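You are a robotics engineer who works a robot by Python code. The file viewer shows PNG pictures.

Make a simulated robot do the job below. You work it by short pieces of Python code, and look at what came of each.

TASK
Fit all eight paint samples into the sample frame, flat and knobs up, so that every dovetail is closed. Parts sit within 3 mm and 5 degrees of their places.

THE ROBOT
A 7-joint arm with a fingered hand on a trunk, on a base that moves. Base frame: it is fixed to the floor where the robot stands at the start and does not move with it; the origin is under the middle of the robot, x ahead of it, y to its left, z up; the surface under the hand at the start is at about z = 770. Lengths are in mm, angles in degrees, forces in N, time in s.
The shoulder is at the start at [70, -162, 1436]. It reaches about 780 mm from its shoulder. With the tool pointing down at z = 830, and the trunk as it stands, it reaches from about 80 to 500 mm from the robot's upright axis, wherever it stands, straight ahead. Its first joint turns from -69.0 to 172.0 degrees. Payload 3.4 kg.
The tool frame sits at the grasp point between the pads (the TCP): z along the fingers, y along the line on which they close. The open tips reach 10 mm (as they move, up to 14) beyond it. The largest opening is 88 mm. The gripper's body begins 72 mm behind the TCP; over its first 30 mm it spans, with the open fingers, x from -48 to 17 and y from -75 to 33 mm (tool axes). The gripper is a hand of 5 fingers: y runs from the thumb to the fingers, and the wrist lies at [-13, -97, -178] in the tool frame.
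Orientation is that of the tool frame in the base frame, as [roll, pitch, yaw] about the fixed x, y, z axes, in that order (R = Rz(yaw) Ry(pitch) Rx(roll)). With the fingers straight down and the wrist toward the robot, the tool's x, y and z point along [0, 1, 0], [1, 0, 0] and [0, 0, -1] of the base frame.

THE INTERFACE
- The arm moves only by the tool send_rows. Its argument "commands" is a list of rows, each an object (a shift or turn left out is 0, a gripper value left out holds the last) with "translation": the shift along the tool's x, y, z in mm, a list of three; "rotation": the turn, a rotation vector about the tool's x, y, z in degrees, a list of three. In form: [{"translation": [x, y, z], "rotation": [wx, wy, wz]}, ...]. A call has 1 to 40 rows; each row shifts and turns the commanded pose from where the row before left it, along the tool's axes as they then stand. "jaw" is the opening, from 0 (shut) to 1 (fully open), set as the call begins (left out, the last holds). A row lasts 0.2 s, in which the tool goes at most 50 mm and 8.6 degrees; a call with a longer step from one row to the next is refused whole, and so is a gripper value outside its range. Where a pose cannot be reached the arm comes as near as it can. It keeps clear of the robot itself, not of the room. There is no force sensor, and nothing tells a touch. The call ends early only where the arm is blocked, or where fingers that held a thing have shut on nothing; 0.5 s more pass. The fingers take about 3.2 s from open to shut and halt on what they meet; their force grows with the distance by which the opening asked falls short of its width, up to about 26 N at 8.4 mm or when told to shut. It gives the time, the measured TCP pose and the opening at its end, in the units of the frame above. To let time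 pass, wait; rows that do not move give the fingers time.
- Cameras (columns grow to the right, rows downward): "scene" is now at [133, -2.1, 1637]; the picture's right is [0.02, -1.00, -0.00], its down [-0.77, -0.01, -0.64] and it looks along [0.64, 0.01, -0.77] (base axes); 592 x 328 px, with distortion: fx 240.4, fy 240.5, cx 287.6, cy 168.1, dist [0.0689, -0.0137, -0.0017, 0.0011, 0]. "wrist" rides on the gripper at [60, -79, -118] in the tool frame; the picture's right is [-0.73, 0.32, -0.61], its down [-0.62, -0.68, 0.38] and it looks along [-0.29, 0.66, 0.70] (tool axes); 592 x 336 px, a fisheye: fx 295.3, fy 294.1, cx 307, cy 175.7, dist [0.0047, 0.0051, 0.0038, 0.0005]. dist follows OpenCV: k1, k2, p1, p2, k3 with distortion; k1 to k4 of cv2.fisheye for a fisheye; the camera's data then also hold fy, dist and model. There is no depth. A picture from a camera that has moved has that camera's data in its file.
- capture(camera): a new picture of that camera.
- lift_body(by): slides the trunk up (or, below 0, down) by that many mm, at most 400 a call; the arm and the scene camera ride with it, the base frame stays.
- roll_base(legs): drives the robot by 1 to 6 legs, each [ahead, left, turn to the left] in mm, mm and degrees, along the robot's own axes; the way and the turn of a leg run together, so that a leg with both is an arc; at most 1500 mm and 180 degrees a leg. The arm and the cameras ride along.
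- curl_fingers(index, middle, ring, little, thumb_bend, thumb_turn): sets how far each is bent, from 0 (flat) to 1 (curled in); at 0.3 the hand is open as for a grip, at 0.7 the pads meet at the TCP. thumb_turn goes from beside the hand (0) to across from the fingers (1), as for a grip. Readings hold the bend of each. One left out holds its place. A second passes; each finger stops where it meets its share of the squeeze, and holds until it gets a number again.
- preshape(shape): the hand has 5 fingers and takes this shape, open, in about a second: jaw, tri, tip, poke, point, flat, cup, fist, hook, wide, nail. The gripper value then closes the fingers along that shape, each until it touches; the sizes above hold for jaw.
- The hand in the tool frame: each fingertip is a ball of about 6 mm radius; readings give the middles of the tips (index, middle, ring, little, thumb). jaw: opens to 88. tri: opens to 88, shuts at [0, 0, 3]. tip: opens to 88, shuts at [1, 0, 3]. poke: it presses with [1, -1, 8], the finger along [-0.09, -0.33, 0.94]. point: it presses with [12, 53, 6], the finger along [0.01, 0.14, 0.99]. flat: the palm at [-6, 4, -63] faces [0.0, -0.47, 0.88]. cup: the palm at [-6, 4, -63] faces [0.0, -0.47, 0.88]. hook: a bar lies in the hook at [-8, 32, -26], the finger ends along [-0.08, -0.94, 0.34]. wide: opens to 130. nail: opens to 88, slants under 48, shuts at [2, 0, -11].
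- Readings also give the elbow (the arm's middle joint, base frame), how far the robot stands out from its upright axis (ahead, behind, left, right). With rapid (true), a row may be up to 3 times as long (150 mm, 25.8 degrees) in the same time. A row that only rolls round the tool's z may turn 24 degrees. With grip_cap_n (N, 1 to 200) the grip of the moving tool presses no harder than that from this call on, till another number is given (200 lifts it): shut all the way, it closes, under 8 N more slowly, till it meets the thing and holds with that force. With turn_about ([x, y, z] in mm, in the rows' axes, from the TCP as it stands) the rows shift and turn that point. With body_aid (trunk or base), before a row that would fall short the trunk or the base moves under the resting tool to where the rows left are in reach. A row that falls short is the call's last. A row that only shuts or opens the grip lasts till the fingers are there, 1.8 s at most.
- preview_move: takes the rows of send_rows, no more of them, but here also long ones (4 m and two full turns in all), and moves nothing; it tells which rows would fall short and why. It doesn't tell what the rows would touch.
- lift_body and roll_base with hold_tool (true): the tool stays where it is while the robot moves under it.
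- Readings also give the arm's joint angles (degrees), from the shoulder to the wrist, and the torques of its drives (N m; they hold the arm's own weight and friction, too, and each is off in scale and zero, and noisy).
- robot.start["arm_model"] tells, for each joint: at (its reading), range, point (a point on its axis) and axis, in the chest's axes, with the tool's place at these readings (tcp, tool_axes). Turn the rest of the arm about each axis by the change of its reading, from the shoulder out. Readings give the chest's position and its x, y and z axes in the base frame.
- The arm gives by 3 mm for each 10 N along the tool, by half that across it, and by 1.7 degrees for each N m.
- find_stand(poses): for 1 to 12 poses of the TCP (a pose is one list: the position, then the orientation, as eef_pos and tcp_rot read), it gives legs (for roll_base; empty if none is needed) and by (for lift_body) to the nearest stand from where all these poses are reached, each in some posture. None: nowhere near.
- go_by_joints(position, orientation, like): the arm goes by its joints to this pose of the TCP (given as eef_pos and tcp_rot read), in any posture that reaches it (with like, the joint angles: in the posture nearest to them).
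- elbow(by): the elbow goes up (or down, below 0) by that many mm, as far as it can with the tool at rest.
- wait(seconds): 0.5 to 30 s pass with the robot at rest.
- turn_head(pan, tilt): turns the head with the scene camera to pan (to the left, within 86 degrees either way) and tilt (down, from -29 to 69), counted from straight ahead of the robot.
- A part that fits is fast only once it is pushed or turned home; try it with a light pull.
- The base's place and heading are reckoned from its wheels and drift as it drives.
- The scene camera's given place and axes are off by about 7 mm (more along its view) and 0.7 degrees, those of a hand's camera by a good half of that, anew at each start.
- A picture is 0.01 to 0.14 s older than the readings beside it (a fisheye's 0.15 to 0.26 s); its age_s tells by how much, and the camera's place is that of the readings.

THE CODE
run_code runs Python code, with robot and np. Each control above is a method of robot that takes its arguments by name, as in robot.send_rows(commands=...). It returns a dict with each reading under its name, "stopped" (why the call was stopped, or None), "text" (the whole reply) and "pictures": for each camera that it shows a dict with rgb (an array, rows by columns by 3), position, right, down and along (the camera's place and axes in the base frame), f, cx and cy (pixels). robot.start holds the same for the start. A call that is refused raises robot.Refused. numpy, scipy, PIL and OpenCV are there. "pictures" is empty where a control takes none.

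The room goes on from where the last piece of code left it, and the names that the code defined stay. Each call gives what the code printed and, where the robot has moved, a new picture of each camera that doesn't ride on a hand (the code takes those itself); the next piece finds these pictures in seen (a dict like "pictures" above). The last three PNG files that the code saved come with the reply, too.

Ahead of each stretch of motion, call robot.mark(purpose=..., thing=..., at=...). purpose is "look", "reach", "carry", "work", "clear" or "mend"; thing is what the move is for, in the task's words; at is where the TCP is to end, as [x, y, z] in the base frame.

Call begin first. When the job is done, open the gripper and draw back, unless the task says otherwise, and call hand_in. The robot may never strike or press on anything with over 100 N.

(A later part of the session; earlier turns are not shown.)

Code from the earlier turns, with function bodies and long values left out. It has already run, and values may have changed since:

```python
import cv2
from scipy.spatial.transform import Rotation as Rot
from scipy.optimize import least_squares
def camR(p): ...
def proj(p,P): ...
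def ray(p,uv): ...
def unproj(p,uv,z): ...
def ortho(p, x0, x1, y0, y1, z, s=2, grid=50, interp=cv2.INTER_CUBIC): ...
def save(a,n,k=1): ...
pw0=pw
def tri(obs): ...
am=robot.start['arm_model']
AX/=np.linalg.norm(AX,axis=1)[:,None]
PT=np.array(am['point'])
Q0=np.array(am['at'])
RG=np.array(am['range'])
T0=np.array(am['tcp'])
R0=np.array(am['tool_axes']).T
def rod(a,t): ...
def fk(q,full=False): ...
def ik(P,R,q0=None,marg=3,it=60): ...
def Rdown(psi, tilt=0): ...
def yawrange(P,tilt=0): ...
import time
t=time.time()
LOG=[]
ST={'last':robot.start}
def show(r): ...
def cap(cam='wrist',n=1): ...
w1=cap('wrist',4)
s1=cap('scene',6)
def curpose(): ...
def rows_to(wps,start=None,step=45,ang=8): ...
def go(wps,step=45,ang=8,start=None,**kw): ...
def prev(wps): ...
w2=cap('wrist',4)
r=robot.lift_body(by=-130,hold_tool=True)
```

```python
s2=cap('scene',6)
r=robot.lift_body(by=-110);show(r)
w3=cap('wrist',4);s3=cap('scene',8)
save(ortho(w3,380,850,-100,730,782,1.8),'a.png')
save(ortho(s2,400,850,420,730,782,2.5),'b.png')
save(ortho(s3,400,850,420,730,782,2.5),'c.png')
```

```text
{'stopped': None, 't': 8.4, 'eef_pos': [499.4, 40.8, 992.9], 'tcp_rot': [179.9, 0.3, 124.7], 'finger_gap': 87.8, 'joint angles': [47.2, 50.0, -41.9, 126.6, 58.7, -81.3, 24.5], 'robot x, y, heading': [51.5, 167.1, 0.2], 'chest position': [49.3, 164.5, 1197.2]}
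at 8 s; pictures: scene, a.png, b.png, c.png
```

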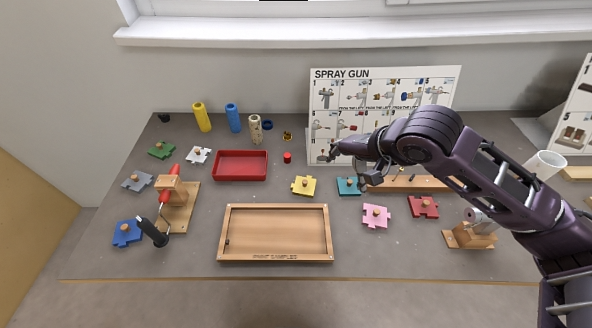

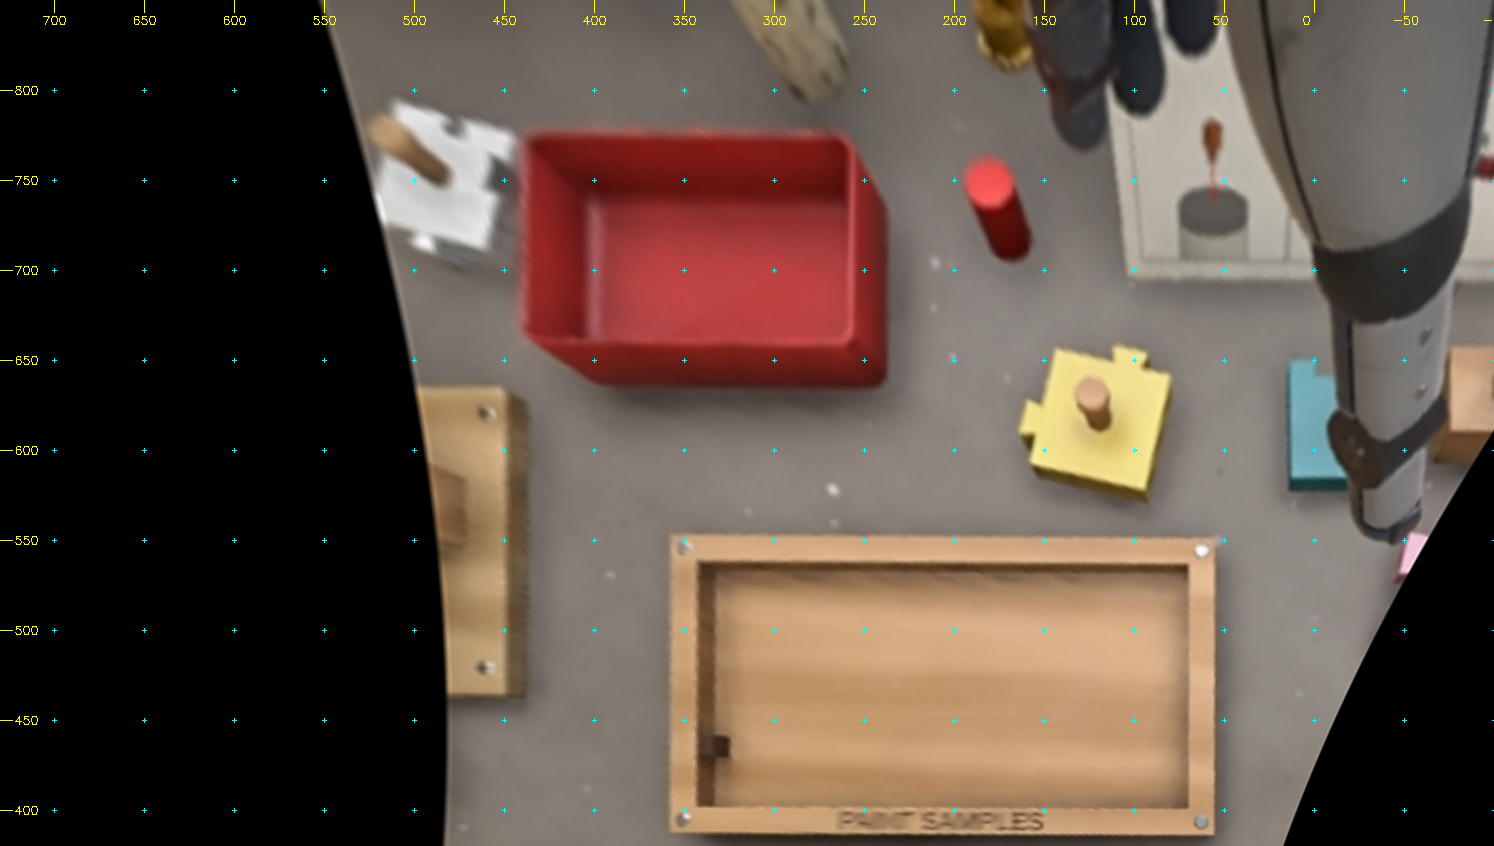

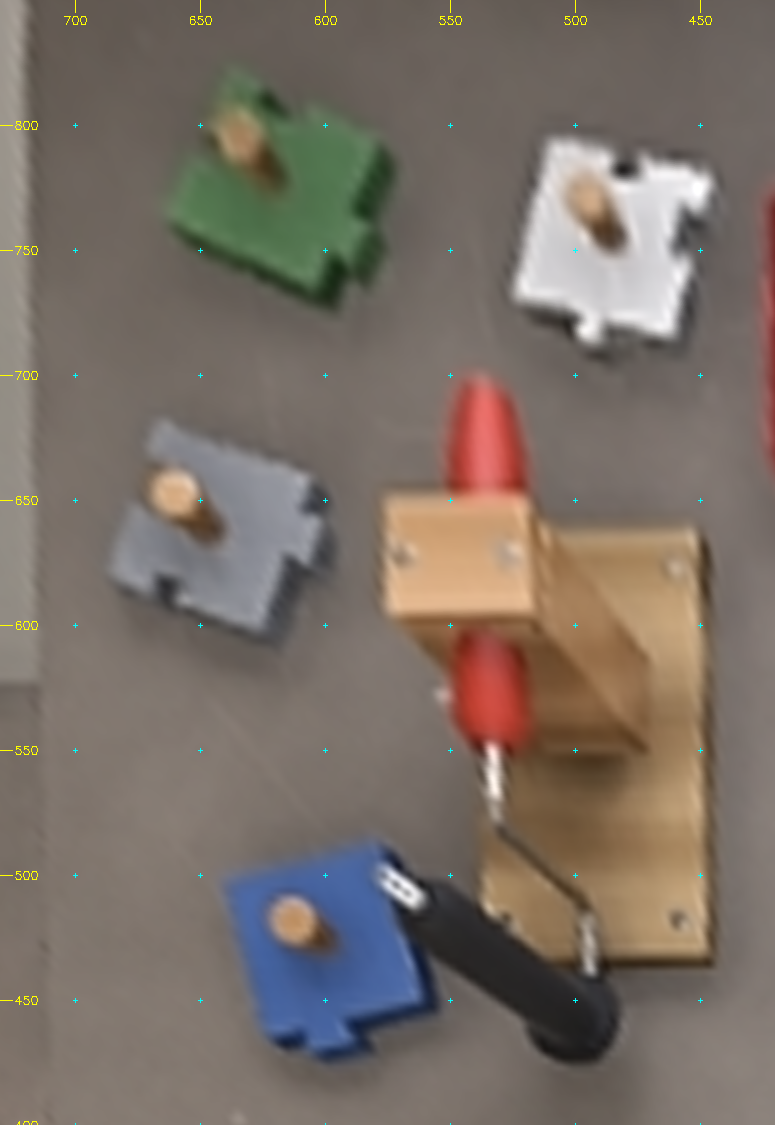

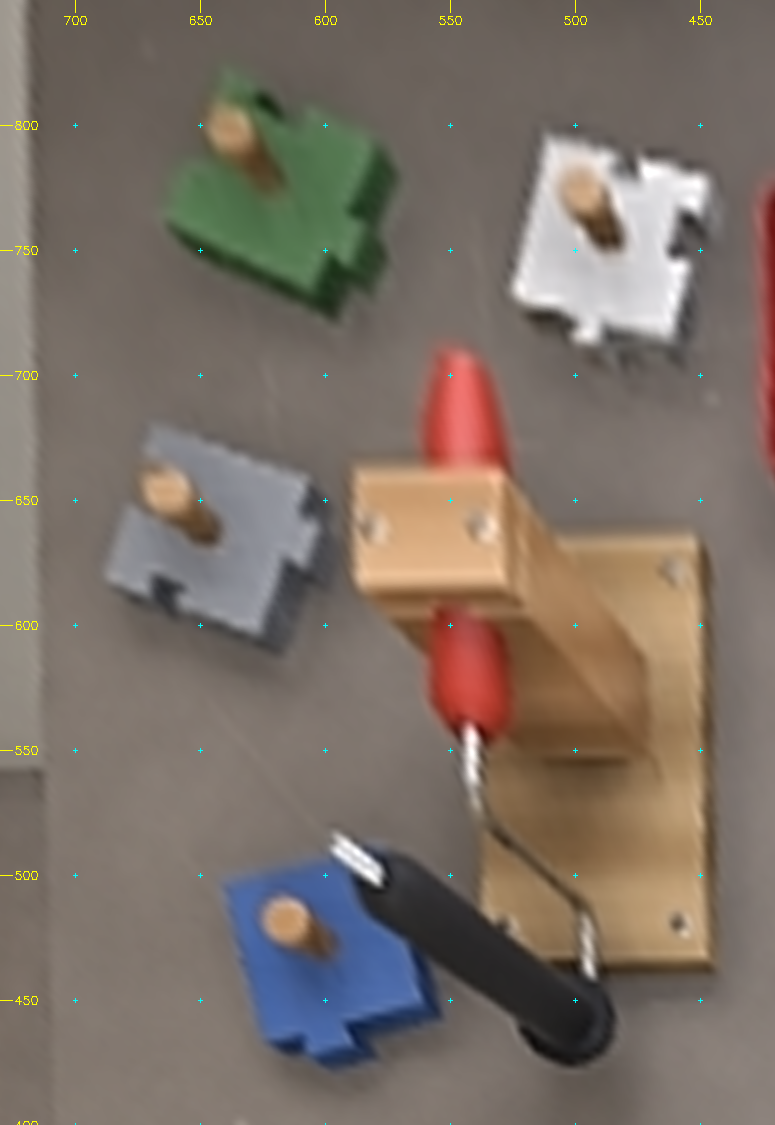

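```python
from scipy.ndimage import map_coordinates, gaussian_filter
# sides: 0 top(+x),1 left(+y),2 bottom,3 right
FE={'white':{1:('K','n',0),3:('T','n',0),0:('S','w',1)},'green':{3:('T','w',-1),0:('S','w',1),1:('S','n',0)},
'red':{3:('S','w',-1),0:('T','n',1),1:('S','w',1)},'yellow':{0:('T','w',-1),1:('T','w',1)},'teal':{1:('S','w',-1),2:('S','w',1)},
'grey':{1:('S','w',-1),2:('S','n',-1),3:('T','w',1)},'pink':{1:('S','w',0),2:('T','w',-1),3:('T','w',1)},'blue':{2:('T','w',-1),3:('T','w',0)}}
SLOT={'white':(0,0),'green':(0,1),'red':(0,2),'yellow':(0,3),'blue':(1,0),'pink':(1,1),'grey':(1,2),'teal':(1,3)}
SH=dict(h=32.7,o=9,Td=9,Sd=9,Twn=7.3,Twt=9.8,Tnn=3.7,Tnt=6,Swn=8.5,Swt=11,fa=67,fb=134,fw=15,kr=8.5,kh=24,th=12,fd=12)
def poly(name,S):
    h=S['h'];pts=[]
    for s in range(4):
        n=np.array([np.cos(s*np.pi/2),np.sin(s*np.pi/2)]);t=np.array([-n[1],n[0]])
        pts.append(h*n-h*t)
        if s in FE[name]:
            k,w,o=FE[name][s];c=o*S['o']
            if k=='K': a=b=S.get('Kw',6);d=-S.get('Kd',8)
            elif k=='T': a,b,d=S['T'+w+'n'],S['T'+w+'t'],S['Td']
            elif w=='w': a,b,d=S['Swn'],S['Swt'],-S['Sd']
            else: a,b,d=S['Tnn']+S['Swn']-S['Twn'],S['Tnt']+S['Swt']-S['Twt'],-S['Sd']
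            pts+= [h*n+(c-a)*t,(h+d)*n+(c-b)*t,(h+d)*n+(c+b)*t,h*n+(c+a)*t]
    return np.c_[np.array(pts),np.zeros(len(pts))]
NK=16
def segs(name,S):
    # segments, material on the left; origin at the middle of the top face
    if name=='frame':
        a,b,w=S['fa'],S['fb'],S['fw']
        i=np.array([[a,b,0],[a,-b,0],[-a,-b,0],[-a,b,0]],float);o=np.array([[a+w,-b-w,0],[a+w,b+w,0],[-a-w,b+w,0],[-a-w,-b-w,0]],float)
        return np.r_[i,o],np.r_[np.roll(i,-1,0),np.roll(o,-1,0)]
    P=poly(name,S);an=np.arange(NK)*2*np.pi/NK;K=np.c_[S['kr']*np.cos(an)/np.cos(np.pi/NK),S['kr']*np.sin(an)/np.cos(np.pi/NK),np.full(NK,S['kh'])]
    return np.r_[P,K],np.r_[np.roll(P,-1,0),np.roll(K,-1,0)]
def poseR(v): 
    R=Rot.from_euler('z',v[3],degrees=True).as_matrix()
    return R if len(v)==4 else Rot.from_rotvec([v[4],v[5],0],degrees=True).as_matrix()@R
def xf(v,P): return P@poseR(v).T+np.array(v[:3])
EXT=np.zeros(6)
def corr(p,ext=None,d=None):
    ext=EXT if ext is None else ext
    q=dict(p);C=camR(p).T;pos=np.array(p['position'],float)
    u,_,vt=np.linalg.svd(C);C=u@vt
    if p['model']=='fisheye':
        pos=pos+C@ext[:3];C=C@Rot.from_rotvec(ext[3:6],degrees=True).as_matrix()
    if d is not None:
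        pos=pos+d[:3];C=Rot.from_rotvec(d[3:],degrees=True).as_matrix()@C
    q['position']=pos;q['right'],q['down'],q['along']=C.T;return q
def knobmask(c,v,S,pad=2):
    an=np.arange(16)*np.pi/8;r=S['kr']+pad
    K=np.r_[np.c_[r*np.cos(an),r*np.sin(an),np.zeros(16)],np.c_[r*np.cos(an),r*np.sin(an),np.full(16,S['kh'])]]
    m=np.zeros(c['rgb'].shape[:2],np.uint8);cv2.fillConvexPoly(m,cv2.convexHull(np.round(proj(c,xf(v,K))).astype(np.int32)),1);return m
def measure(c,name,v,S=None,rad=3,mask=None,thr=5,knob=True):
    S=S or SH
    img=c['rgb'].astype(float);H,W=img.shape[:2]
    A,B=segs(name,S);out=[]
    km=knobmask(c,v,S) if name!='frame' else None
    for j,(a,b) in enumerate(zip(A,B)):
        isk=name!='frame' and j>=len(A)-NK
        if isk and not knob: continue
        tt=np.linspace(0,1,40);uu=proj(c,xf(v,a+tt[:,None]*(b-a)));cl=np.r_[0,np.cumsum(np.linalg.norm(np.diff(uu,axis=0),axis=1))];L=cl[-1]
        mg=2.2
        if isk or L<2*mg+1:
            if not isk and L<3.5: continue
            ts=np.array([.5])
        else: ts=np.interp(np.linspace(mg,L-mg,max(2,int((L-2*mg)/(4 if name=='frame' else 2))+1)),cl,tt)
        u=proj(c,xf(v,a+ts[:,None]*(b-a)));u2=proj(c,xf(v,a+(ts[:,None]+1e-3)*(b-a)))
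        t=u2-u;t/=np.linalg.norm(t,axis=1)[:,None];n=np.c_[-t[:,1],t[:,0]]
        ok=(u[:,0]>rad+2)&(u[:,0]<W-rad-3)&(u[:,1]>rad+2)&(u[:,1]<H-rad-3)
        ui=np.clip(np.round(u).astype(int),0,[W-1,H-1])
        if mask is not None: ok&=mask[ui[:,1],ui[:,0]]==0
        if km is not None and not isk: ok&=km[ui[:,1],ui[:,0]]==0
        if not ok.any():continue
        u,t,n,ts=u[ok],t[ok],n[ok],ts[ok]
        ss=np.arange(-rad-.75,rad+.76,.25)
        pp=u[:,None,None]+ss[None,:,None,None]*n[:,None,None]+np.array([-1,0,1.])[None,None,:,None]*t[:,None,None]
        pr=np.stack([map_coordinates(img[...,k],[pp[...,1],pp[...,0]],order=1) for k in range(3)],-1).mean(2)
        g=np.linalg.norm(pr[:,6:]-pr[:,:-6],axis=-1)/1.5;s2=ss[3:-3]
        for i in range(len(u)):
            gi=g[i];pk=[k for k in range(1,len(gi)-1) if gi[k]>=gi[k-1] and gi[k]>gi[k+1] and gi[k]>thr]
            if not pk:continue
            k=max(pk,key=lambda k:gi[k]*np.exp(-.5*(s2[k]/(.7*rad))**2))
            o=s2[k]+.25*.5*(gi[k-1]-gi[k+1])/(gi[k-1]-2*gi[k]+gi[k+1])
            out.append([j,ts[i],*(u[i]+o*n[i]),*n[i],gi[k]])
    return np.array(out).reshape(-1,7)
def resid(c,name,v,m,S=None):
    if len(m)==0:return np.zeros(0)
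    A,B=segs(name,S or SH);j=m[:,0].astype(int)
    u=proj(c,xf(v,A[j]+m[:,1:2]*(B[j]-A[j])))
    return ((u-m[:,2:4])*m[:,4:6]).sum(1)
def draw(c,objs,ms=None,k=4,box=None,S=None):
    H,W=c['rgb'].shape[:2]
    x0,y0,x1,y1=box or (0,0,W,H)
    o=cv2.resize(c['rgb'][y0:y1,x0:x1],None,fx=k,fy=k,interpolation=cv2.INTER_CUBIC)
    f=lambda u:np.round(((u-[x0,y0]+.5)*k-.5)*16).astype(np.int32)
    for name,v in objs.items():
        A,B=segs(name,S or SH)
        for a,b in zip(A,B):
            u=proj(c,xf(v,a+np.linspace(0,1,20)[:,None]*(b-a)))
            cv2.polylines(o,[f(u)],False,(0,255,0),1,cv2.LINE_AA,4)
    for m in (ms or []):
        for u in m[:,2:4]: cv2.circle(o,tuple(int(z) for z in f(u)),20,(255,0,255),-1,cv2.LINE_AA,4)
    return o
def fit1(c,name,v,sig=(30,30,30,20),rads=(6,4,3,2,2),mask=None,S=None,knob=True,v0=None):
    v=np.array(v,float);v0=v.copy() if v0 is None else np.array(v0,float)
    for rad in rads:
        m=measure(c,name,v,S,rad,mask,knob=knob)
        s=least_squares(lambda x:np.r_[resid(c,name,x,m,S),(x-v0)/np.array(sig)*.5],v,loss='soft_l1' if rad>2 else 'cauchy',f_scale=.5)
        v=s.x
    r=resid(c,name,v,m,S)
    return v,m,np.median(np.abs(r))
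init={'w1':(w1,{'yellow':[118,618,785,-13],'teal':[-19,619,785,180],'pink':[-77,516,785,-14],'red':[-220,545,785,-93]}),
'w0':(pw0,{'teal':[-19,621,785,180],'red':[-219,548,785,-93]}),
'w2':(w2,{'yellow':[119,614,785,-13],'frame':[205,467,787,0]}),'w3':(w3,{'yellow':[118,615,785,-13],'frame':[205,469,787,0]})}
FIT={}
for k,(c,ob) in init.items():
    FIT[k]={}
    ms=[]
    for n,v in ob.items():
        v=[v[1],v[0],v[2],v[3]]
        v,m,e=fit1(corr(c),n,v,sig=(30,30,3,20),knob=False,rads=(4,3,2,2));FIT[k][n]=v;ms.append(m);print(k,n,v.round(2),len(m),round(e,2))
    if k=='w1':save(draw(corr(c),FIT[k],ms,5,(0,80,220,336)),'a.png')
    if k=='w3':save(draw(corr(c),FIT[k],ms,4,(0,0,350,336)),'b.png')
```

```text
w1 yellow [617.1  116.16 786.9  -12.63] 45 0.07
w1 teal [618.78 -19.65 782.14 180.5 ] 83 0.06
w1 pink [515.96 -77.38 784.2  -14.22] 95 0.04
w1 red [ 545.64 -221.04  778.25  -93.45] 79 0.17
w0 teal [621.23 -19.62 785.36 180.6 ] 59 0.04
w0 red [ 548.62 -218.85  781.63  -93.59] 86 0.1
w2 yellow [613.8  119.35 782.84 -13.09] 69 0.11
w2 frame [ 4.6701e+02  2.0517e+02  7.8419e+02 -3.1000e-01] 266 0.19
w3 yellow [615.64 118.37 784.13 -12.9 ] 87 0.11
w3 frame [ 4.6842e+02  2.0405e+02  7.8654e+02 -2.6000e-01] 327 0.25
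at 8 s; pictures: a.png, b.png
```

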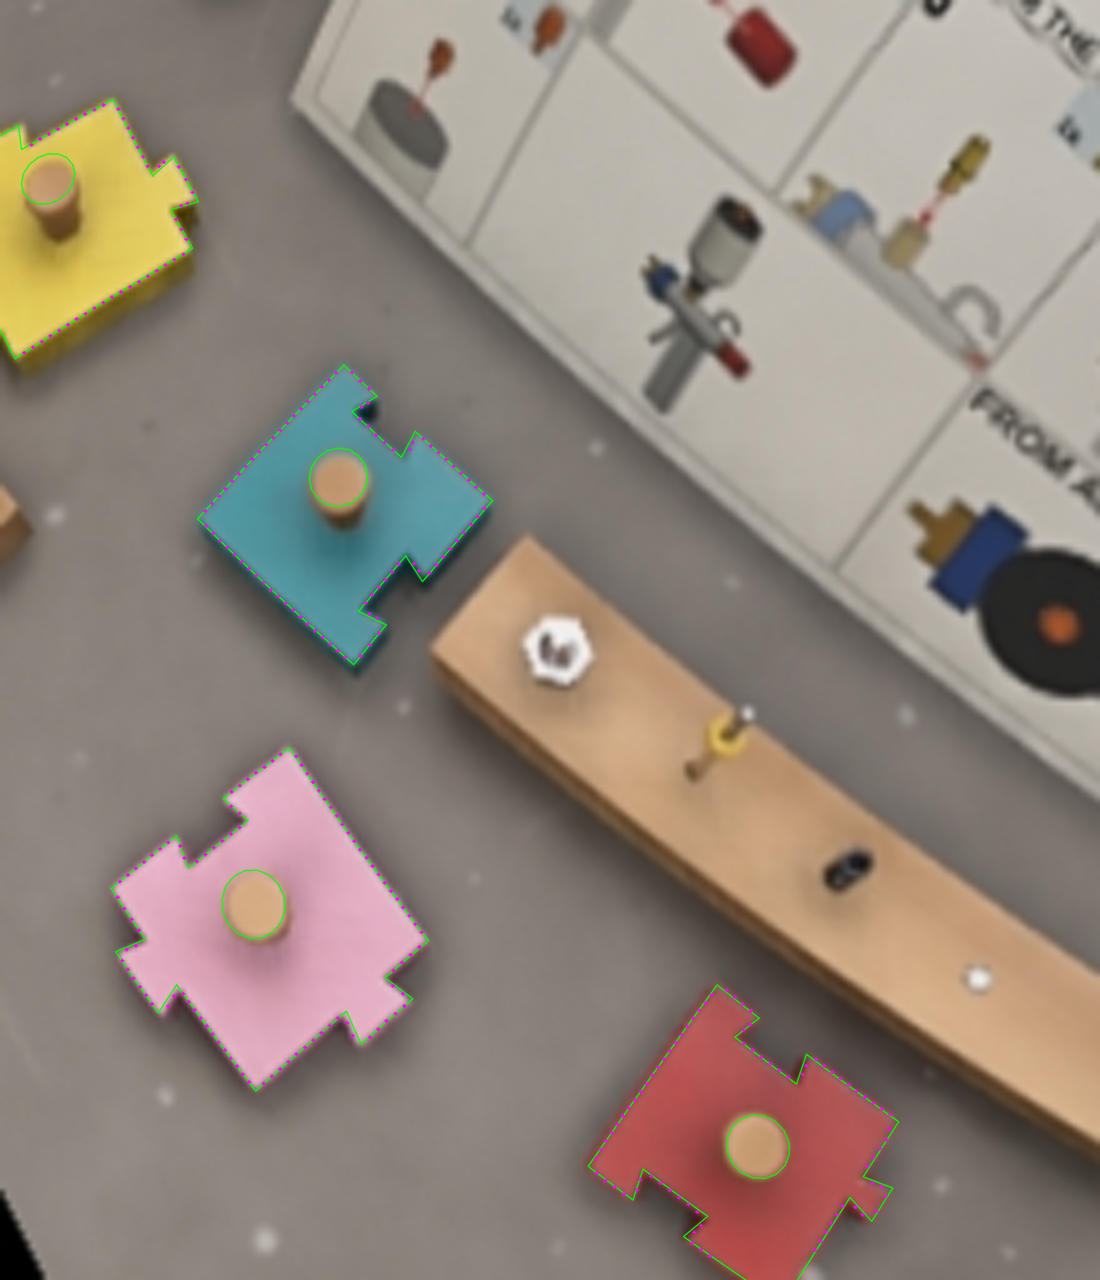

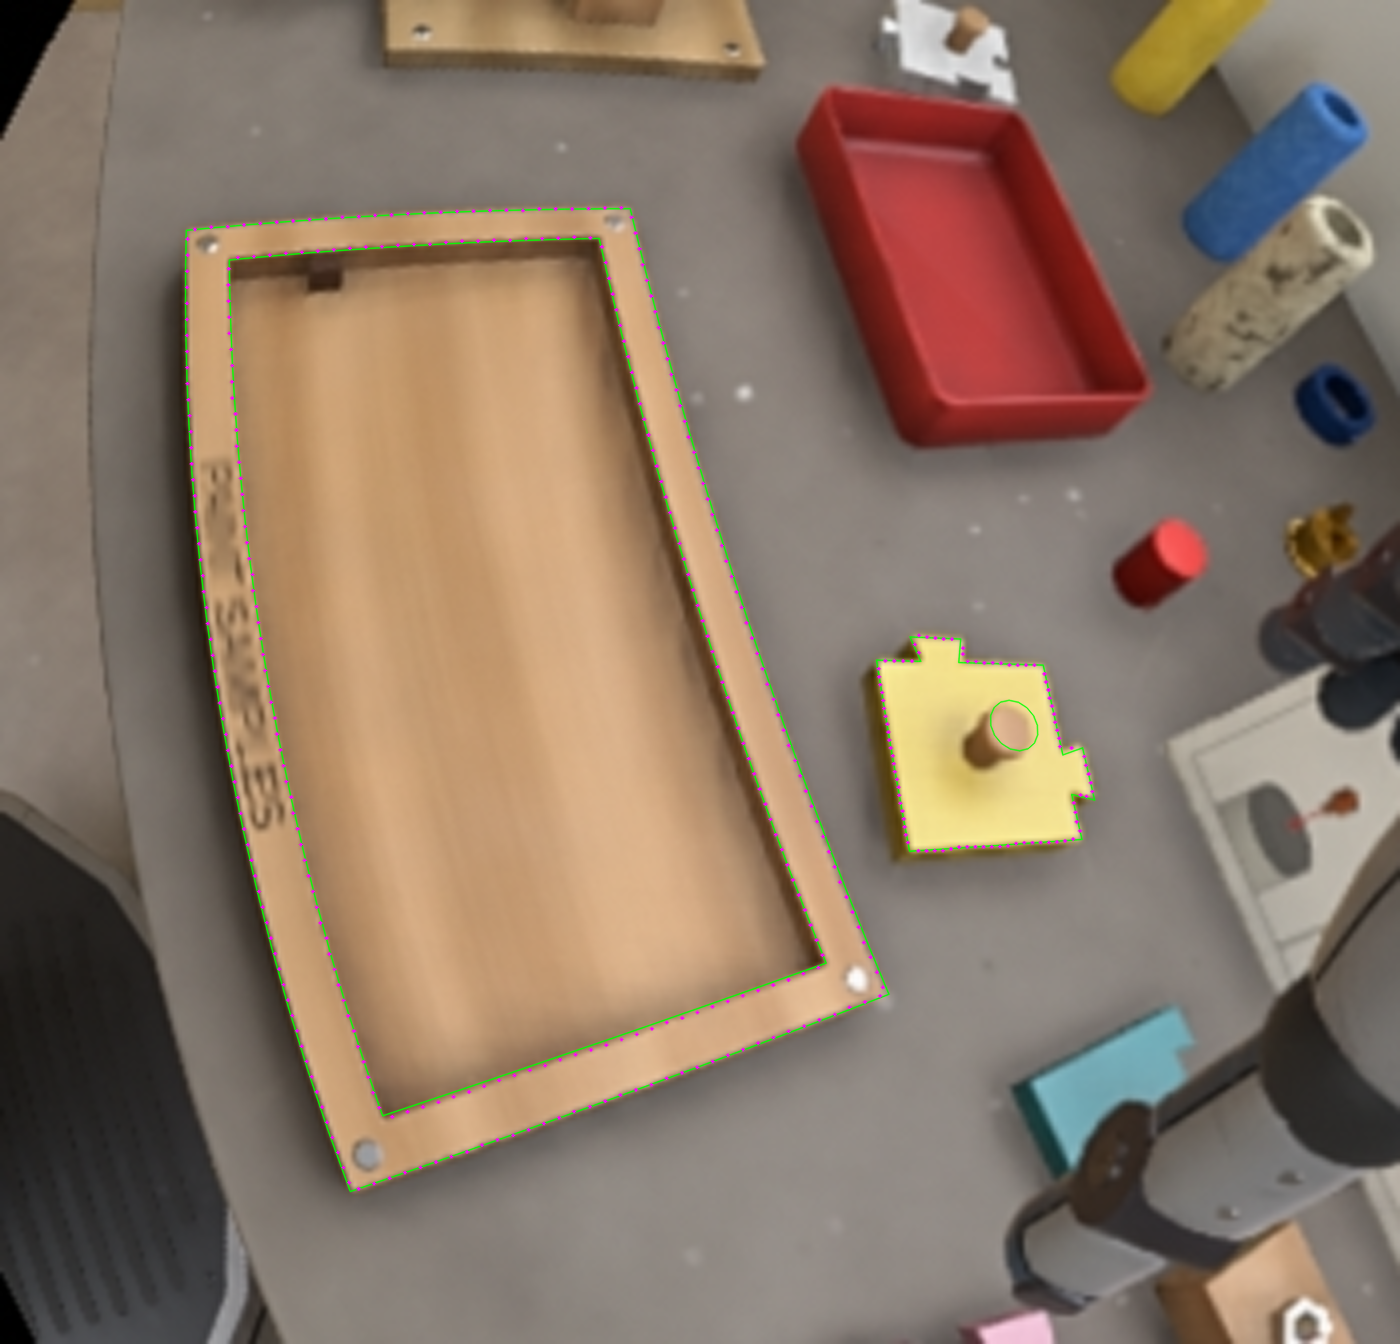

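```python
robot.mark(purpose='reach',thing='yellow paint sample',at=[616,118,802])
r=robot.preshape(shape='tri');show(r);print(r['fingertips'],r['bend'])
r=go([([616,118,865],Rdown(30))],jaw=0.5);print(r['fingertips'],r['bend'])
w4=cap('wrist',4)
save(w4['rgb'],'a.png',2.5)
```

```text
{'stopped': None, 't': 9.3, 'eef_pos': [500.0, 40.4, 992.3], 'tcp_rot': [179.9, 0.3, 124.7], 'finger_gap': 86.8, 'joint angles': [47.1, 50.0, -41.9, 126.6, 58.7, -81.2, 24.5], 'robot x, y, heading': [51.5, 167.1, 0.2], 'chest position': [49.4, 164.4, 1197.2]}
[[6.8, 49.0, 2.4], [-7.4, 49.7, 3.4], [-21.2, -6.0, -42.1], [-30.4, -7.6, -47.4], [0.4, -50.4, 1.3]] [0.31, 0.3, 0.92, 0.92, 0.3, 0.97]
{'stopped': None, 't': 11.4, 'eef_pos': [617.0, 120.3, 865.1], 'tcp_rot': [179.7, -0.2, 120.4], 'finger_gap': 42.9, 'joint angles': [52.5, 28.8, -62.4, 88.4, 44.2, -60.2, 22.4], 'robot x, y, heading': [51.5, 167.2, 0.2], 'chest position': [49.2, 164.7, 1196.1]}
[[6.6, 28.2, 3.9], [-6.8, 28.1, 3.6], [-21.6, -6.5, -46.5], [-30.5, -7.5, -51.9], [0.2, -27.4, 2.0]] [0.5, 0.5, 0.95, 0.96, 0.5, 1.0]
at 11 s; pictures: scene, a.png
```

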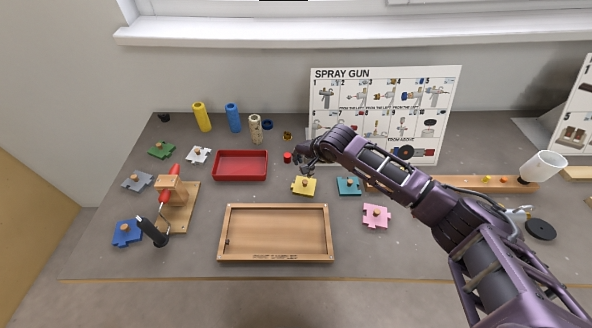

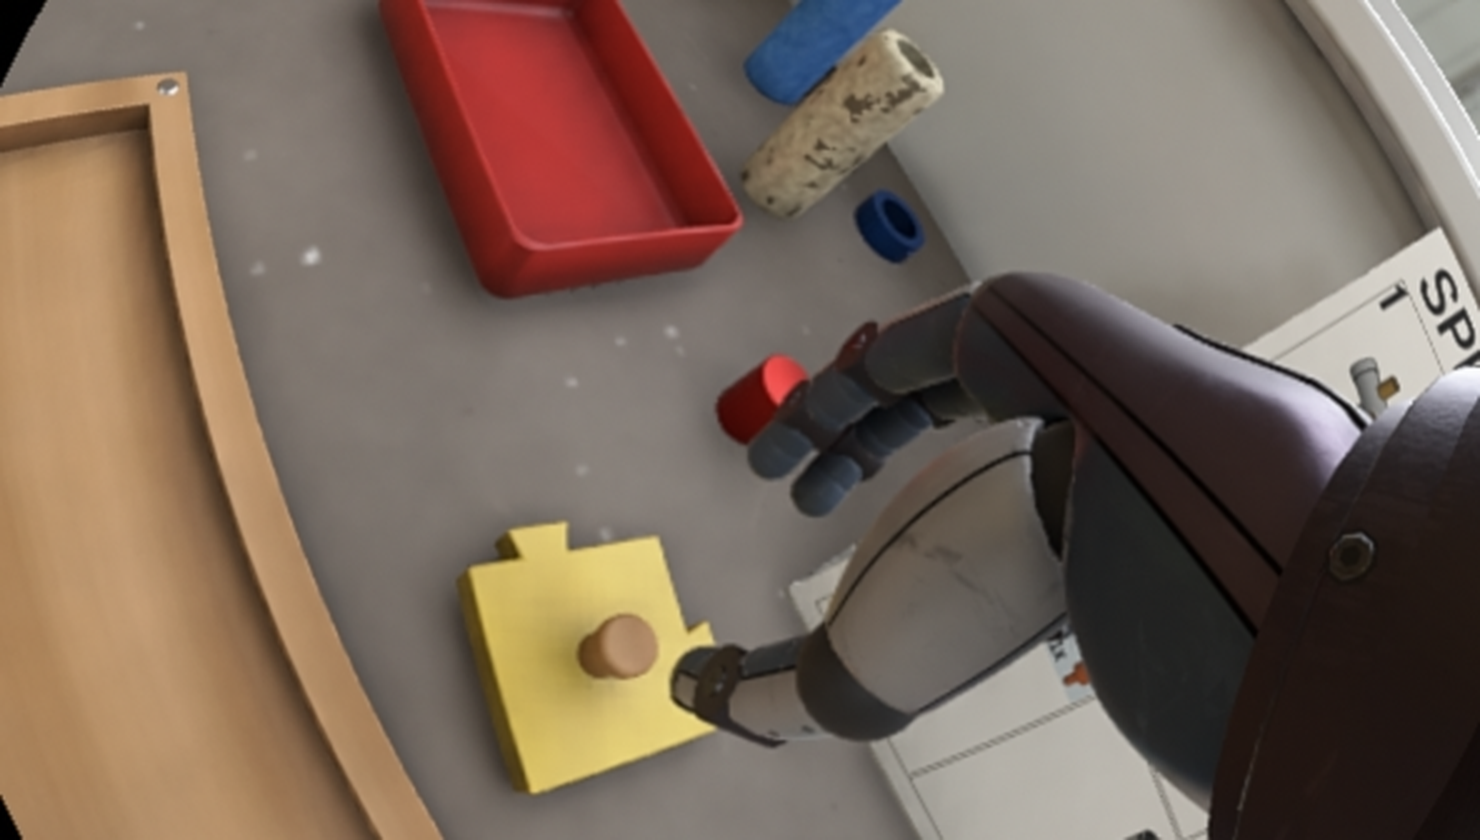

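```python
np.set_printoptions(suppress=True,linewidth=160)
def pmask(pts,k=2.5):
    m=np.zeros((336,592),np.uint8);cv2.fillPoly(m,[np.round(np.array(pts)/k).astype(np.int32)],1);return m
M_OPEN=pmask([(660,680),(685,635),(810,620),(850,530),(790,525),(735,460),(790,370),(870,310),(1010,260),(1480,350),(1480,840),(1050,840),(920,745),(770,760),(670,715)])
VIEWS=[dict(c=init[k][0],objs=list(FIT[k]),mask=None,d=np.zeros(6),loc=dict(FIT[k]),sd=(4,.3) if k=='w0' else (1,.15)) for k in init]
v,m,e=fit1(corr(w4),'yellow',FIT['w3']['yellow'],mask=M_OPEN);print(v,e)
v2,m2,e=fit1(corr(w4),'frame',FIT['w3']['frame'],mask=M_OPEN,sig=(5,5,2,1));print(v2,e)
VIEWS.append(dict(c=w4,objs=['yellow','frame'],mask=M_OPEN,d=np.zeros(6),loc={'yellow':v,'frame':v2},sd=(1,.15)))
for V in VIEWS: V['m']={n:measure(corr(V['c']),n,V['loc'][n],rad=2,mask=V['mask']) for n in V['objs']}
OBJ={n:np.array(v) for k in ('w1','w3') for n,v in FIT[k].items()};ZT=784.
def bundle(VIEWS,skeys):
    global EXT,ZT
    names=sorted({n for V in VIEWS for n in V['m']})
    def un(x):
        ext=x[:6];zt=x[6];S=dict(SH);i=7
        for k in skeys:S[k]=x[i];i+=1
        O={}
        for n in names:
            O[n]=x[i:i+4].copy();i+=4
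        return ext,zt,S,O,x[i:].reshape(-1,6)
    x0=np.r_[EXT,ZT,[SH[k] for k in skeys],np.concatenate([OBJ[n][:4] for n in names]),np.concatenate([V['d'] for V in VIEWS])]
    def f(x):
        ext,zt,S,O,D=un(x);r=[ext/np.array([4,4,5,.4,.4,.4]),(x-x0)[7:7+len(skeys)]/3]
        r.append(np.array([(O[n][2]-zt)/.3 for n in names if n in FE]))
        for V,d in zip(VIEWS,D):
            c=corr(V['c'],ext,d);r.append(d/np.repeat(V['sd'],3))
            for n,m in V['m'].items():
                e=resid(c,n.split('_')[0],O[n],m,S);r.append(np.sign(e)*np.sqrt(np.log1p((e/.3)**2))*.6)
        return np.concatenate(r)
    s=least_squares(f,x0,max_nfev=25,x_scale='jac')
    ext,zt,S,O,D=un(s.x);sd=np.sqrt(np.diag(np.linalg.pinv(s.jac.T@s.jac)))
    EXT=ext;ZT=zt;SH.update(S);OBJ.update(O)
    for V,d in zip(VIEWS,D):V['d']=d
    print('ext',ext.round(2),sd[:6].round(2),'zt',round(zt,2),sd[6].round(2));print({k:round(float(S[k]),2) for k in skeys});print({n:O[n].round(2) for n in O});print(D.round(2))
SK=['h','o','Td','Sd','Twn','Twt','Tnn','Tnt','Swn','Swt','fa','fb','fw','kr','kh']
t=time.time();bundle(VIEWS,SK);print(time.time()-t)
V=VIEWS[-1]
o=draw(corr(w4,d=V['d']),{n:OBJ[n] for n in V['m']},list(V['m'].values()),7,(160,160,360,336));save(o,'a.png')
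P,R=curpose();print(proj(corr(w4),P+np.array(ST['last']['fingertips'])@R.T)*2.5)
save(w3['rgb'][160:205,230:275],'b.png',14)
```

```text
[615.11094049 116.27141483 783.10137412 -13.23716538] 0.11200023440535808
[468.16372684 215.66213489 776.07621684  -0.53910207] 0.06857015868621909
ext [-0.32  2.31 -2.29 -0.18  0.16 -0.36] [3.38 2.96 3.99 0.2  0.14 0.21] zt 784.96 4.81
{'h': 32.51, 'o': 8.07, 'Td': 9.04, 'Sd': 8.9, 'Twn': 7.44, 'Twt': 9.86, 'Tnn': 3.55, 'Tnt': 5.89, 'Swn': 8.66, 'Swt': 11.12, 'fa': 66.13, 'fb': 132.18, 'fw': 13.98, 'kr': 8.37, 'kh': 20.86}
{'frame': array([465.17, 196.36, 791.07,  -0.28]), 'pink': array([511.61, -80.76, 785.07, -14.12]), 'red': array([ 541.15, -223.33,  784.86,  -93.27]), 'teal': array([613.53, -23.87, 784.9 , 180.61]), 'yellow': array([612.61, 113.23, 785.01, -12.81])}
[[-0.05  0.24  0.24  0.01 -0.    0.01]
 [-2.06 -0.23  1.11 -0.02  0.08  0.03]
 [ 0.02  0.11  0.29 -0.08 -0.09 -0.08]
 [ 0.07 -0.46 -0.5   0.07  0.11 -0.12]
 [ 0.1   0.13 -0.1  -0.05 -0.04  0.2 ]]
3.5020241737365723
[[ 770.16756268  450.52024644]
 [ 811.00467907  484.74387727]
 [ 997.92767879  579.77577494]
 [1049.48021394  602.41716979]
 [ 707.41378423  665.51238508]]
at 11 s; pictures: a.png, b.png
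```

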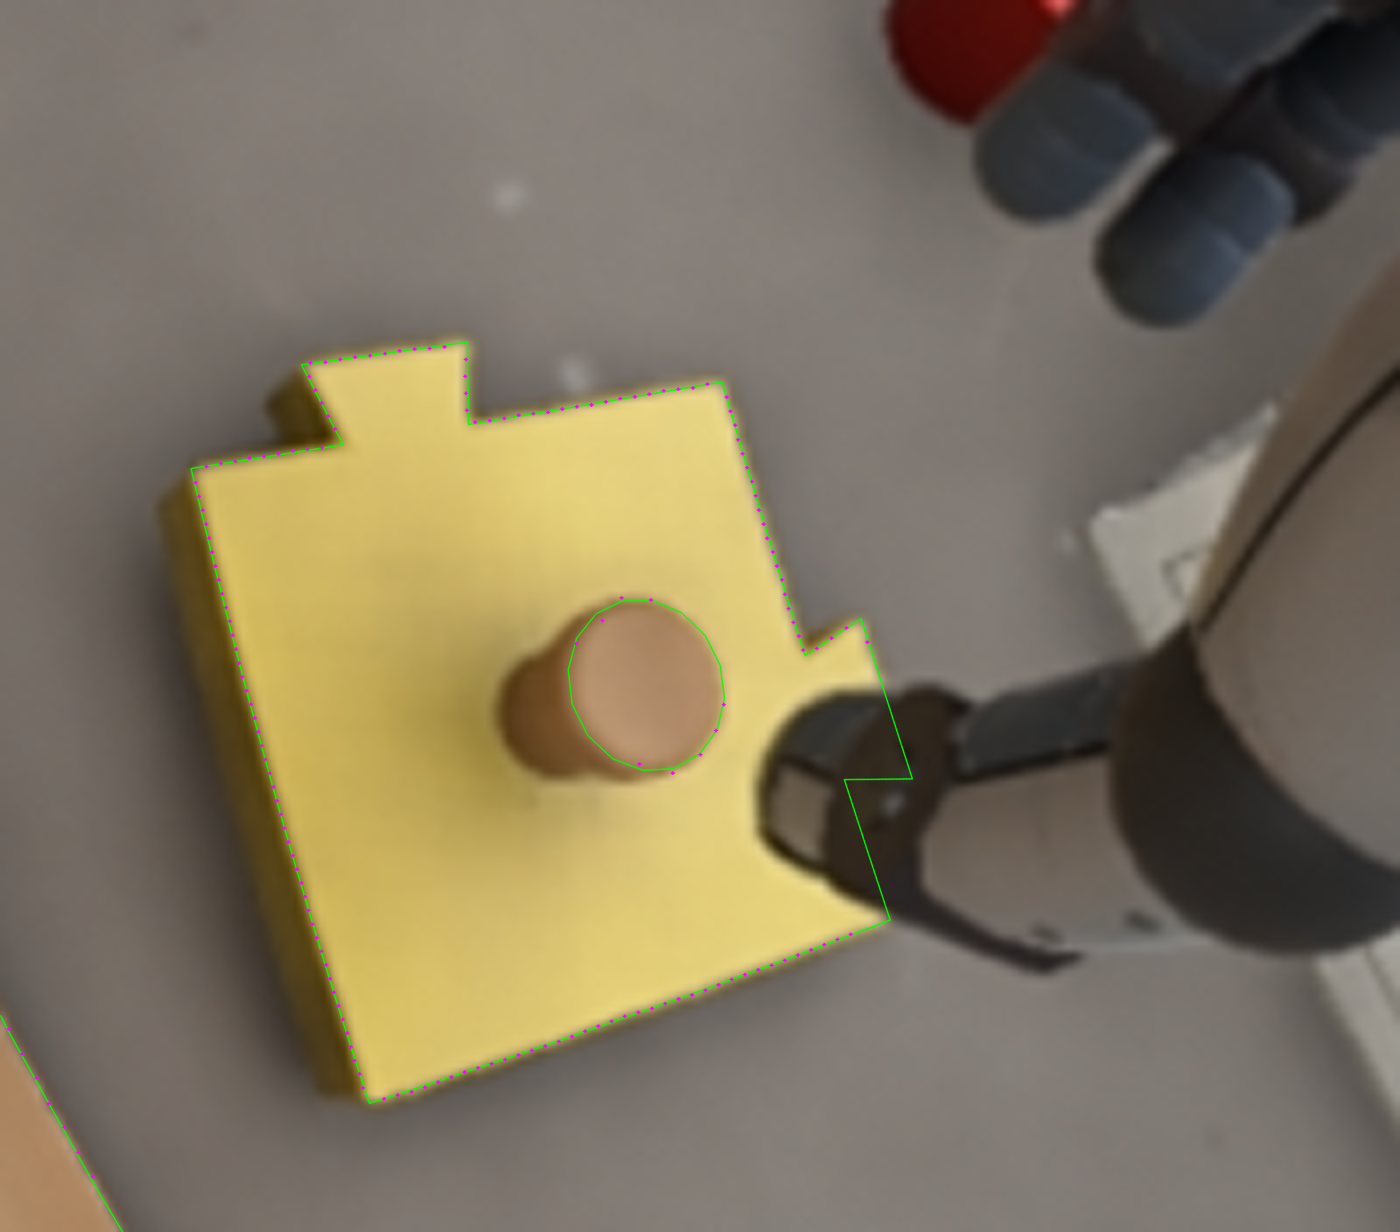

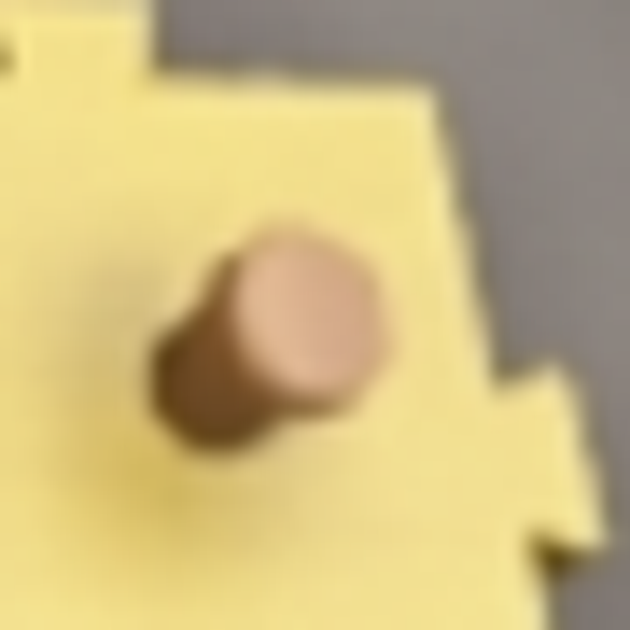

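```python
def toolpose(c): return c['eef'],Rot.from_euler('xyz',c['rot'],degrees=True).as_matrix()
for c in (w1,w2,w3,w4):
    P,R=toolpose(c);print((R.T@(c['position']-P)).round(2),Rot.from_matrix(R.T@camR(c).T).as_rotvec(degrees=True).round(2))
def tipsdraw(c,tips,box,k=7):
    o=draw(corr(c),{},k=k,box=box);P,R=toolpose(c);cc=corr(c)
    for t in tips:
        X=P+R@np.array(t);u=proj(cc,X);rr=6/np.linalg.norm(X-cc['position'])*295
        cv2.circle(o,tuple(int(z) for z in (u-box[:2]+.5)*k),int(rr*k),(0,255,0),1,cv2.LINE_AA);print(u.round(1))
    return o
save(tipsdraw(w1,robot.start['fingertips'],(230,130,390,336),6),'a.png')
save(tipsdraw(w4,ST['last']['fingertips'],(230,130,390,336),6),'b.png')
c=corr(w4,d=VIEWS[-1]['d']);v=OBJ['yellow']
img=c['rgb'].astype(float)
def prof(c,v,a,b,dvec,ss):
    out=[]
    for s in ss:
        u=proj(c,xf(v,np.array(a)+np.linspace(0,1,30)[:,None]*(np.array(b)-a)+s*np.array(dvec)))
        out.append([map_coordinates(c['rgb'][...,k].astype(float),[u[:,1],u[:,0]],order=1).mean() for k in range(3)])
    return np.c_[ss,np.round(out)]
print(prof(c,v,[-32.5,-20,0],[-32.5,20,0],[0,0,-1],np.arange(8,19)).T)
print(prof(c,OBJ['frame'],[20,132.2,0],[60,132.2,0],[0,0,-1],np.arange(8,19)).T)
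```

```text
[  60.22  -80.12 -115.58] [-39.2   45.99 136.08]
[  60.34  -79.   -116.3 ] [-39.22  45.66 136.15]
[  60.01  -78.73 -116.75] [-39.35  45.81 135.86]
[  60.06  -80.91 -117.02] [-39.2   45.75 136.22]
[324.1 159.2]
[338.  171.9]
[356.2 183.4]
[385.7 188.7]
[265.8 310.3]
[308.1 180.2]
[324.4 193.9]
[399.2 231.9]
[419.8 241. ]
[283.  266.2]
[[ 8.  9. 10. 11. 12. 13. 14. 15. 16. 17. 18.]
 [84. 83. 82. 80. 78. 76. 73. 69. 66. 64. 64.]
 [65. 65. 64. 63. 62. 61. 59. 57. 55. 54. 54.]
 [25. 26. 27. 29. 30. 32. 34. 36. 38. 40. 43.]]
[[  8.   9.  10.  11.  12.  13.  14.  15.  16.  17.  18.]
 [ 94.  91.  91. 102. 124. 133. 136. 139. 142. 147. 151.]
 [ 66.  64.  64.  75.  95. 103. 105. 107. 110. 114. 117.]
 [ 43.  42.  42.  52.  70.  76.  76.  77.  78.  81.  83.]]
at 11 s; pictures: a.png, b.png
```

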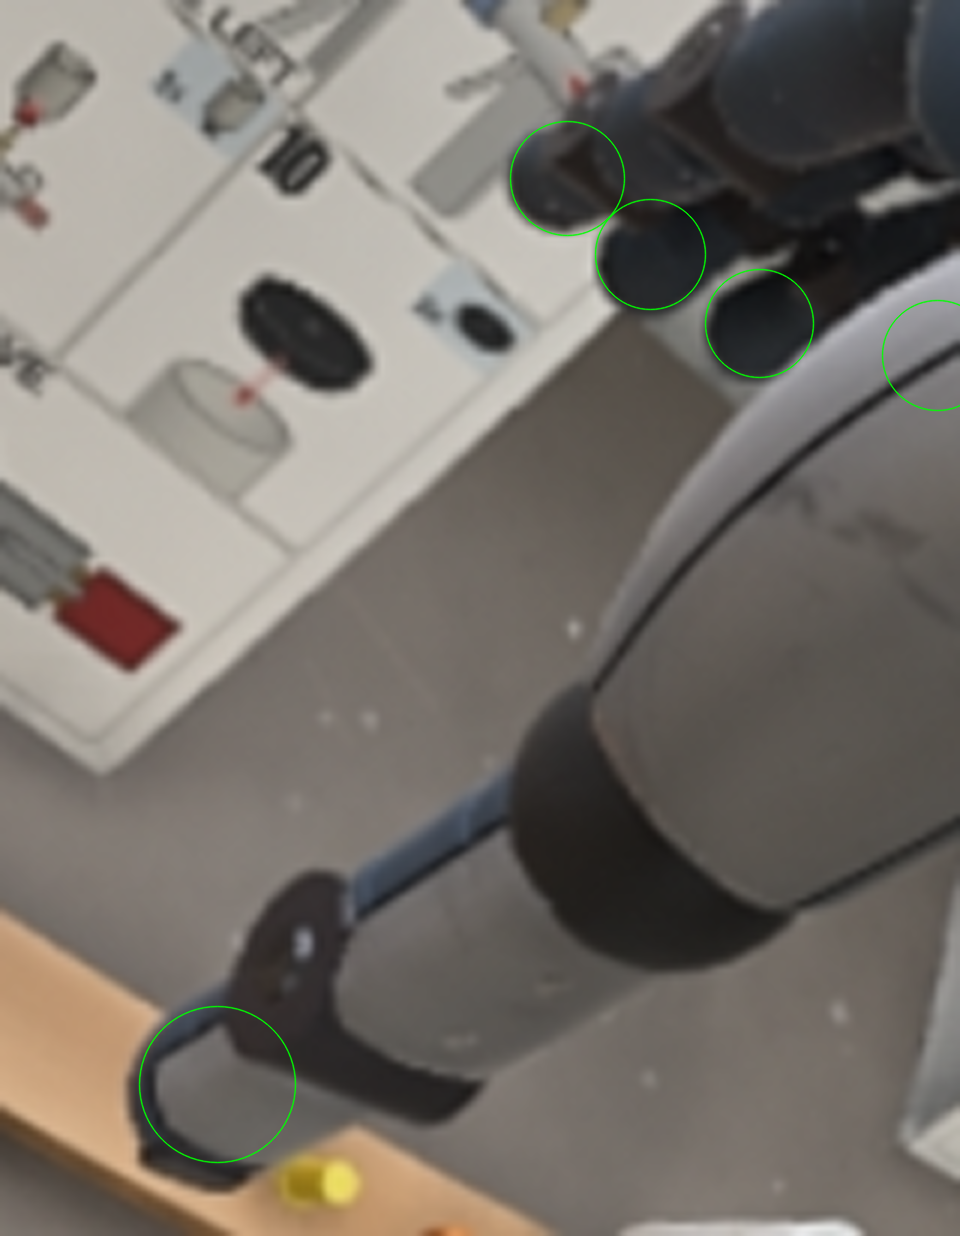

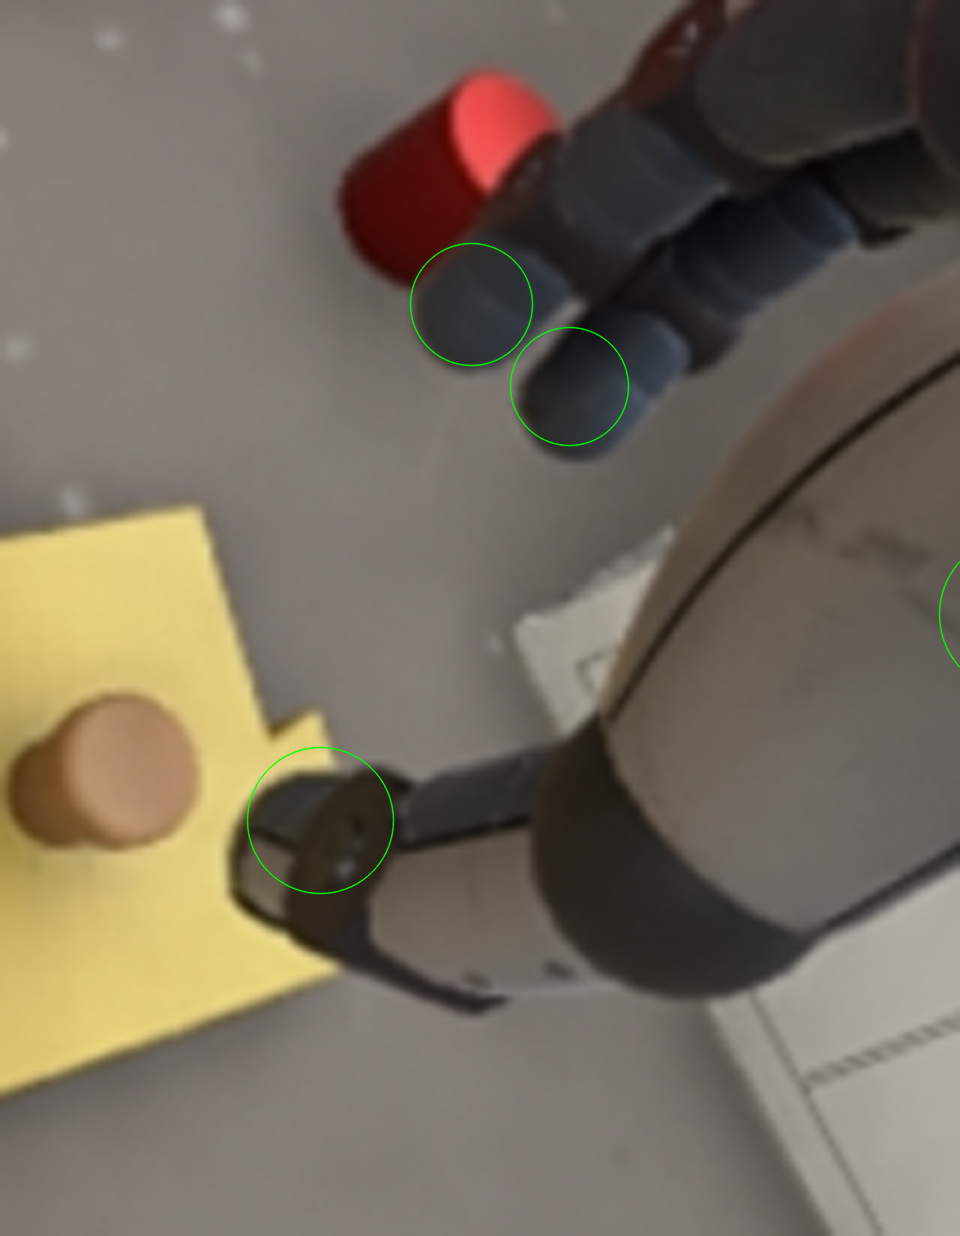

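```python
MP=np.array([60,-79,-118.]);MR=Rot.from_rotvec([-39.24,45.8,136.08],degrees=True).as_matrix();print(MR.T.round(3))
def toolpose(c):
    C=camR(c).T;u,_,vt=np.linalg.svd(C);R=u@vt@MR.T;return c['position']-R@MP,R
TIPS=[(w1,robot.start['fingertips'][0],(323.9,158.8)),(w1,robot.start['fingertips'][1],(338.2,171.5)),(w1,robot.start['fingertips'][2],(356.6,183.2)),(w1,robot.start['fingertips'][4],(264.5,310.5)),
(w4,[6.6,28.2,3.9],(308.8,180.7)),(w4,[-6.8,28.1,3.6],(325.7,196.3)),(w4,[0.2,-27.4,2.0],(281.5,270.3))]
def tipres(ext):
    r=[]
    for c,t,u in TIPS:
        P,R=toolpose(c);r.append(proj(corr(c,ext),P+R@np.array(t))-u)
    return np.array(r)
print(tipres(EXT).round(1).tolist());print(tipres(EXT*0).round(1).tolist())
def bundle(VIEWS,skeys):
    global EXT,ZT
    names=sorted({n for V in VIEWS for n in V['m']})
    def un(x):
        ext=x[:6];zt=x[6];S=dict(SH);i=7
        for k in skeys:S[k]=x[i];i+=1
        O={}
        for n in names:
            O[n]=x[i:i+4].copy();i+=4
        return ext,zt,S,O,x[i:].reshape(-1,6)
    x0=np.r_[EXT,ZT,[SH[k] for k in skeys],np.concatenate([OBJ[n][:4] for n in names]),np.concatenate([V['d'] for V in VIEWS])]
    def f(x):
        ext,zt,S,O,D=un(x);r=[ext/np.array([4,4,5,.4,.4,.4]),(x-x0)[7:7+len(skeys)]/3,tipres(ext).ravel()/1.5]
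        r.append(np.array([(O[n][2]-zt)/.3 for n in names if n in FE]))
        for V,d in zip(VIEWS,D):
            c=corr(V['c'],ext,d);r.append(d/np.repeat(V['sd'],3))
            for n,m in V['m'].items():
                e=resid(c,n.split('_')[0],O[n],m,S);r.append(np.sign(e)*np.sqrt(np.log1p((e/.3)**2))*.6)
        return np.concatenate(r)
    s=least_squares(f,x0,max_nfev=25,x_scale='jac')
    ext,zt,S,O,D=un(s.x);sd=np.sqrt(np.diag(np.linalg.pinv(s.jac.T@s.jac)))
    EXT=ext;ZT=zt;SH.update(S);OBJ.update(O)
    for V,d in zip(VIEWS,D):V['d']=d
    print('ext',ext.round(2),sd[:6].round(2),'zt',round(zt,2),sd[6].round(2));print({k:round(float(S[k]),2) for k in skeys});print({n:O[n].round(2) for n in O});print(D.round(2))
bundle(VIEWS,SK);print(tipres(EXT).round(1).tolist());print(toolpose(w4))
```

```text
[[-0.727  0.322 -0.606]
 [-0.624 -0.68   0.386]
 [-0.288  0.658  0.695]]
[[-2.9, 2.3], [-3.3, 2.2], [-3.6, 2.0], [-2.8, 1.1], [-3.1, 2.7], [-3.6, 0.8], [-1.5, -0.3]]
[[-2.5, 6.7], [-2.7, 6.6], [-2.6, 6.3], [-2.4, 9.0], [-2.8, 7.7], [-2.9, 5.8], [-1.1, 6.8]]
ext [-1.88  3.62  0.05 -0.17  0.14 -0.38] [0.45 0.62 1.33 0.17 0.12 0.16] zt 782.04 1.86
{'h': 32.49, 'o': 8.07, 'Td': 9.03, 'Sd': 8.9, 'Twn': 7.44, 'Twt': 9.86, 'Tnn': 3.54, 'Tnt': 5.88, 'Swn': 8.66, 'Swt': 11.11, 'fa': 66.08, 'fb': 132.08, 'fw': 13.97, 'kr': 8.37, 'kh': 20.82}
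{'frame': array([465.32, 196.01, 788.19,  -0.25]), 'pink': array([511.82, -80.97, 782.15, -14.1 ]), 'red': array([ 541.41, -223.47,  781.94,  -93.25]), 'teal': array([613.68, -24.05, 781.99, 180.64]), 'yellow': array([612.72, 113.02, 782.09, -12.78])}
[[ 0.05  0.3   0.22  0.02 -0.02  0.01]
 [-1.84 -0.07  1.05 -0.01  0.07  0.02]
 [ 0.03  0.11  0.23 -0.08 -0.1  -0.09]
 [ 0.06 -0.5  -0.49  0.07  0.1  -0.12]
 [-0.02  0.1  -0.02 -0.05 -0.05  0.19]]
[[-0.1, 0.2], [-0.4, 0.3], [-0.5, 0.2], [-0.1, 1.0], [-0.2, 0.6], [-0.6, -1.0], [1.4, -1.2]]
(array([615.14643949, 119.27583697, 863.96824795]), array([[-0.50439719,  0.86347058,  0.00142739],
       [ 0.8634591 ,  0.50438016,  0.00624873],
       [ 0.00467565,  0.00438434, -0.99997946]]))
at 11 s; pictures: none, as the robot has not moved
```

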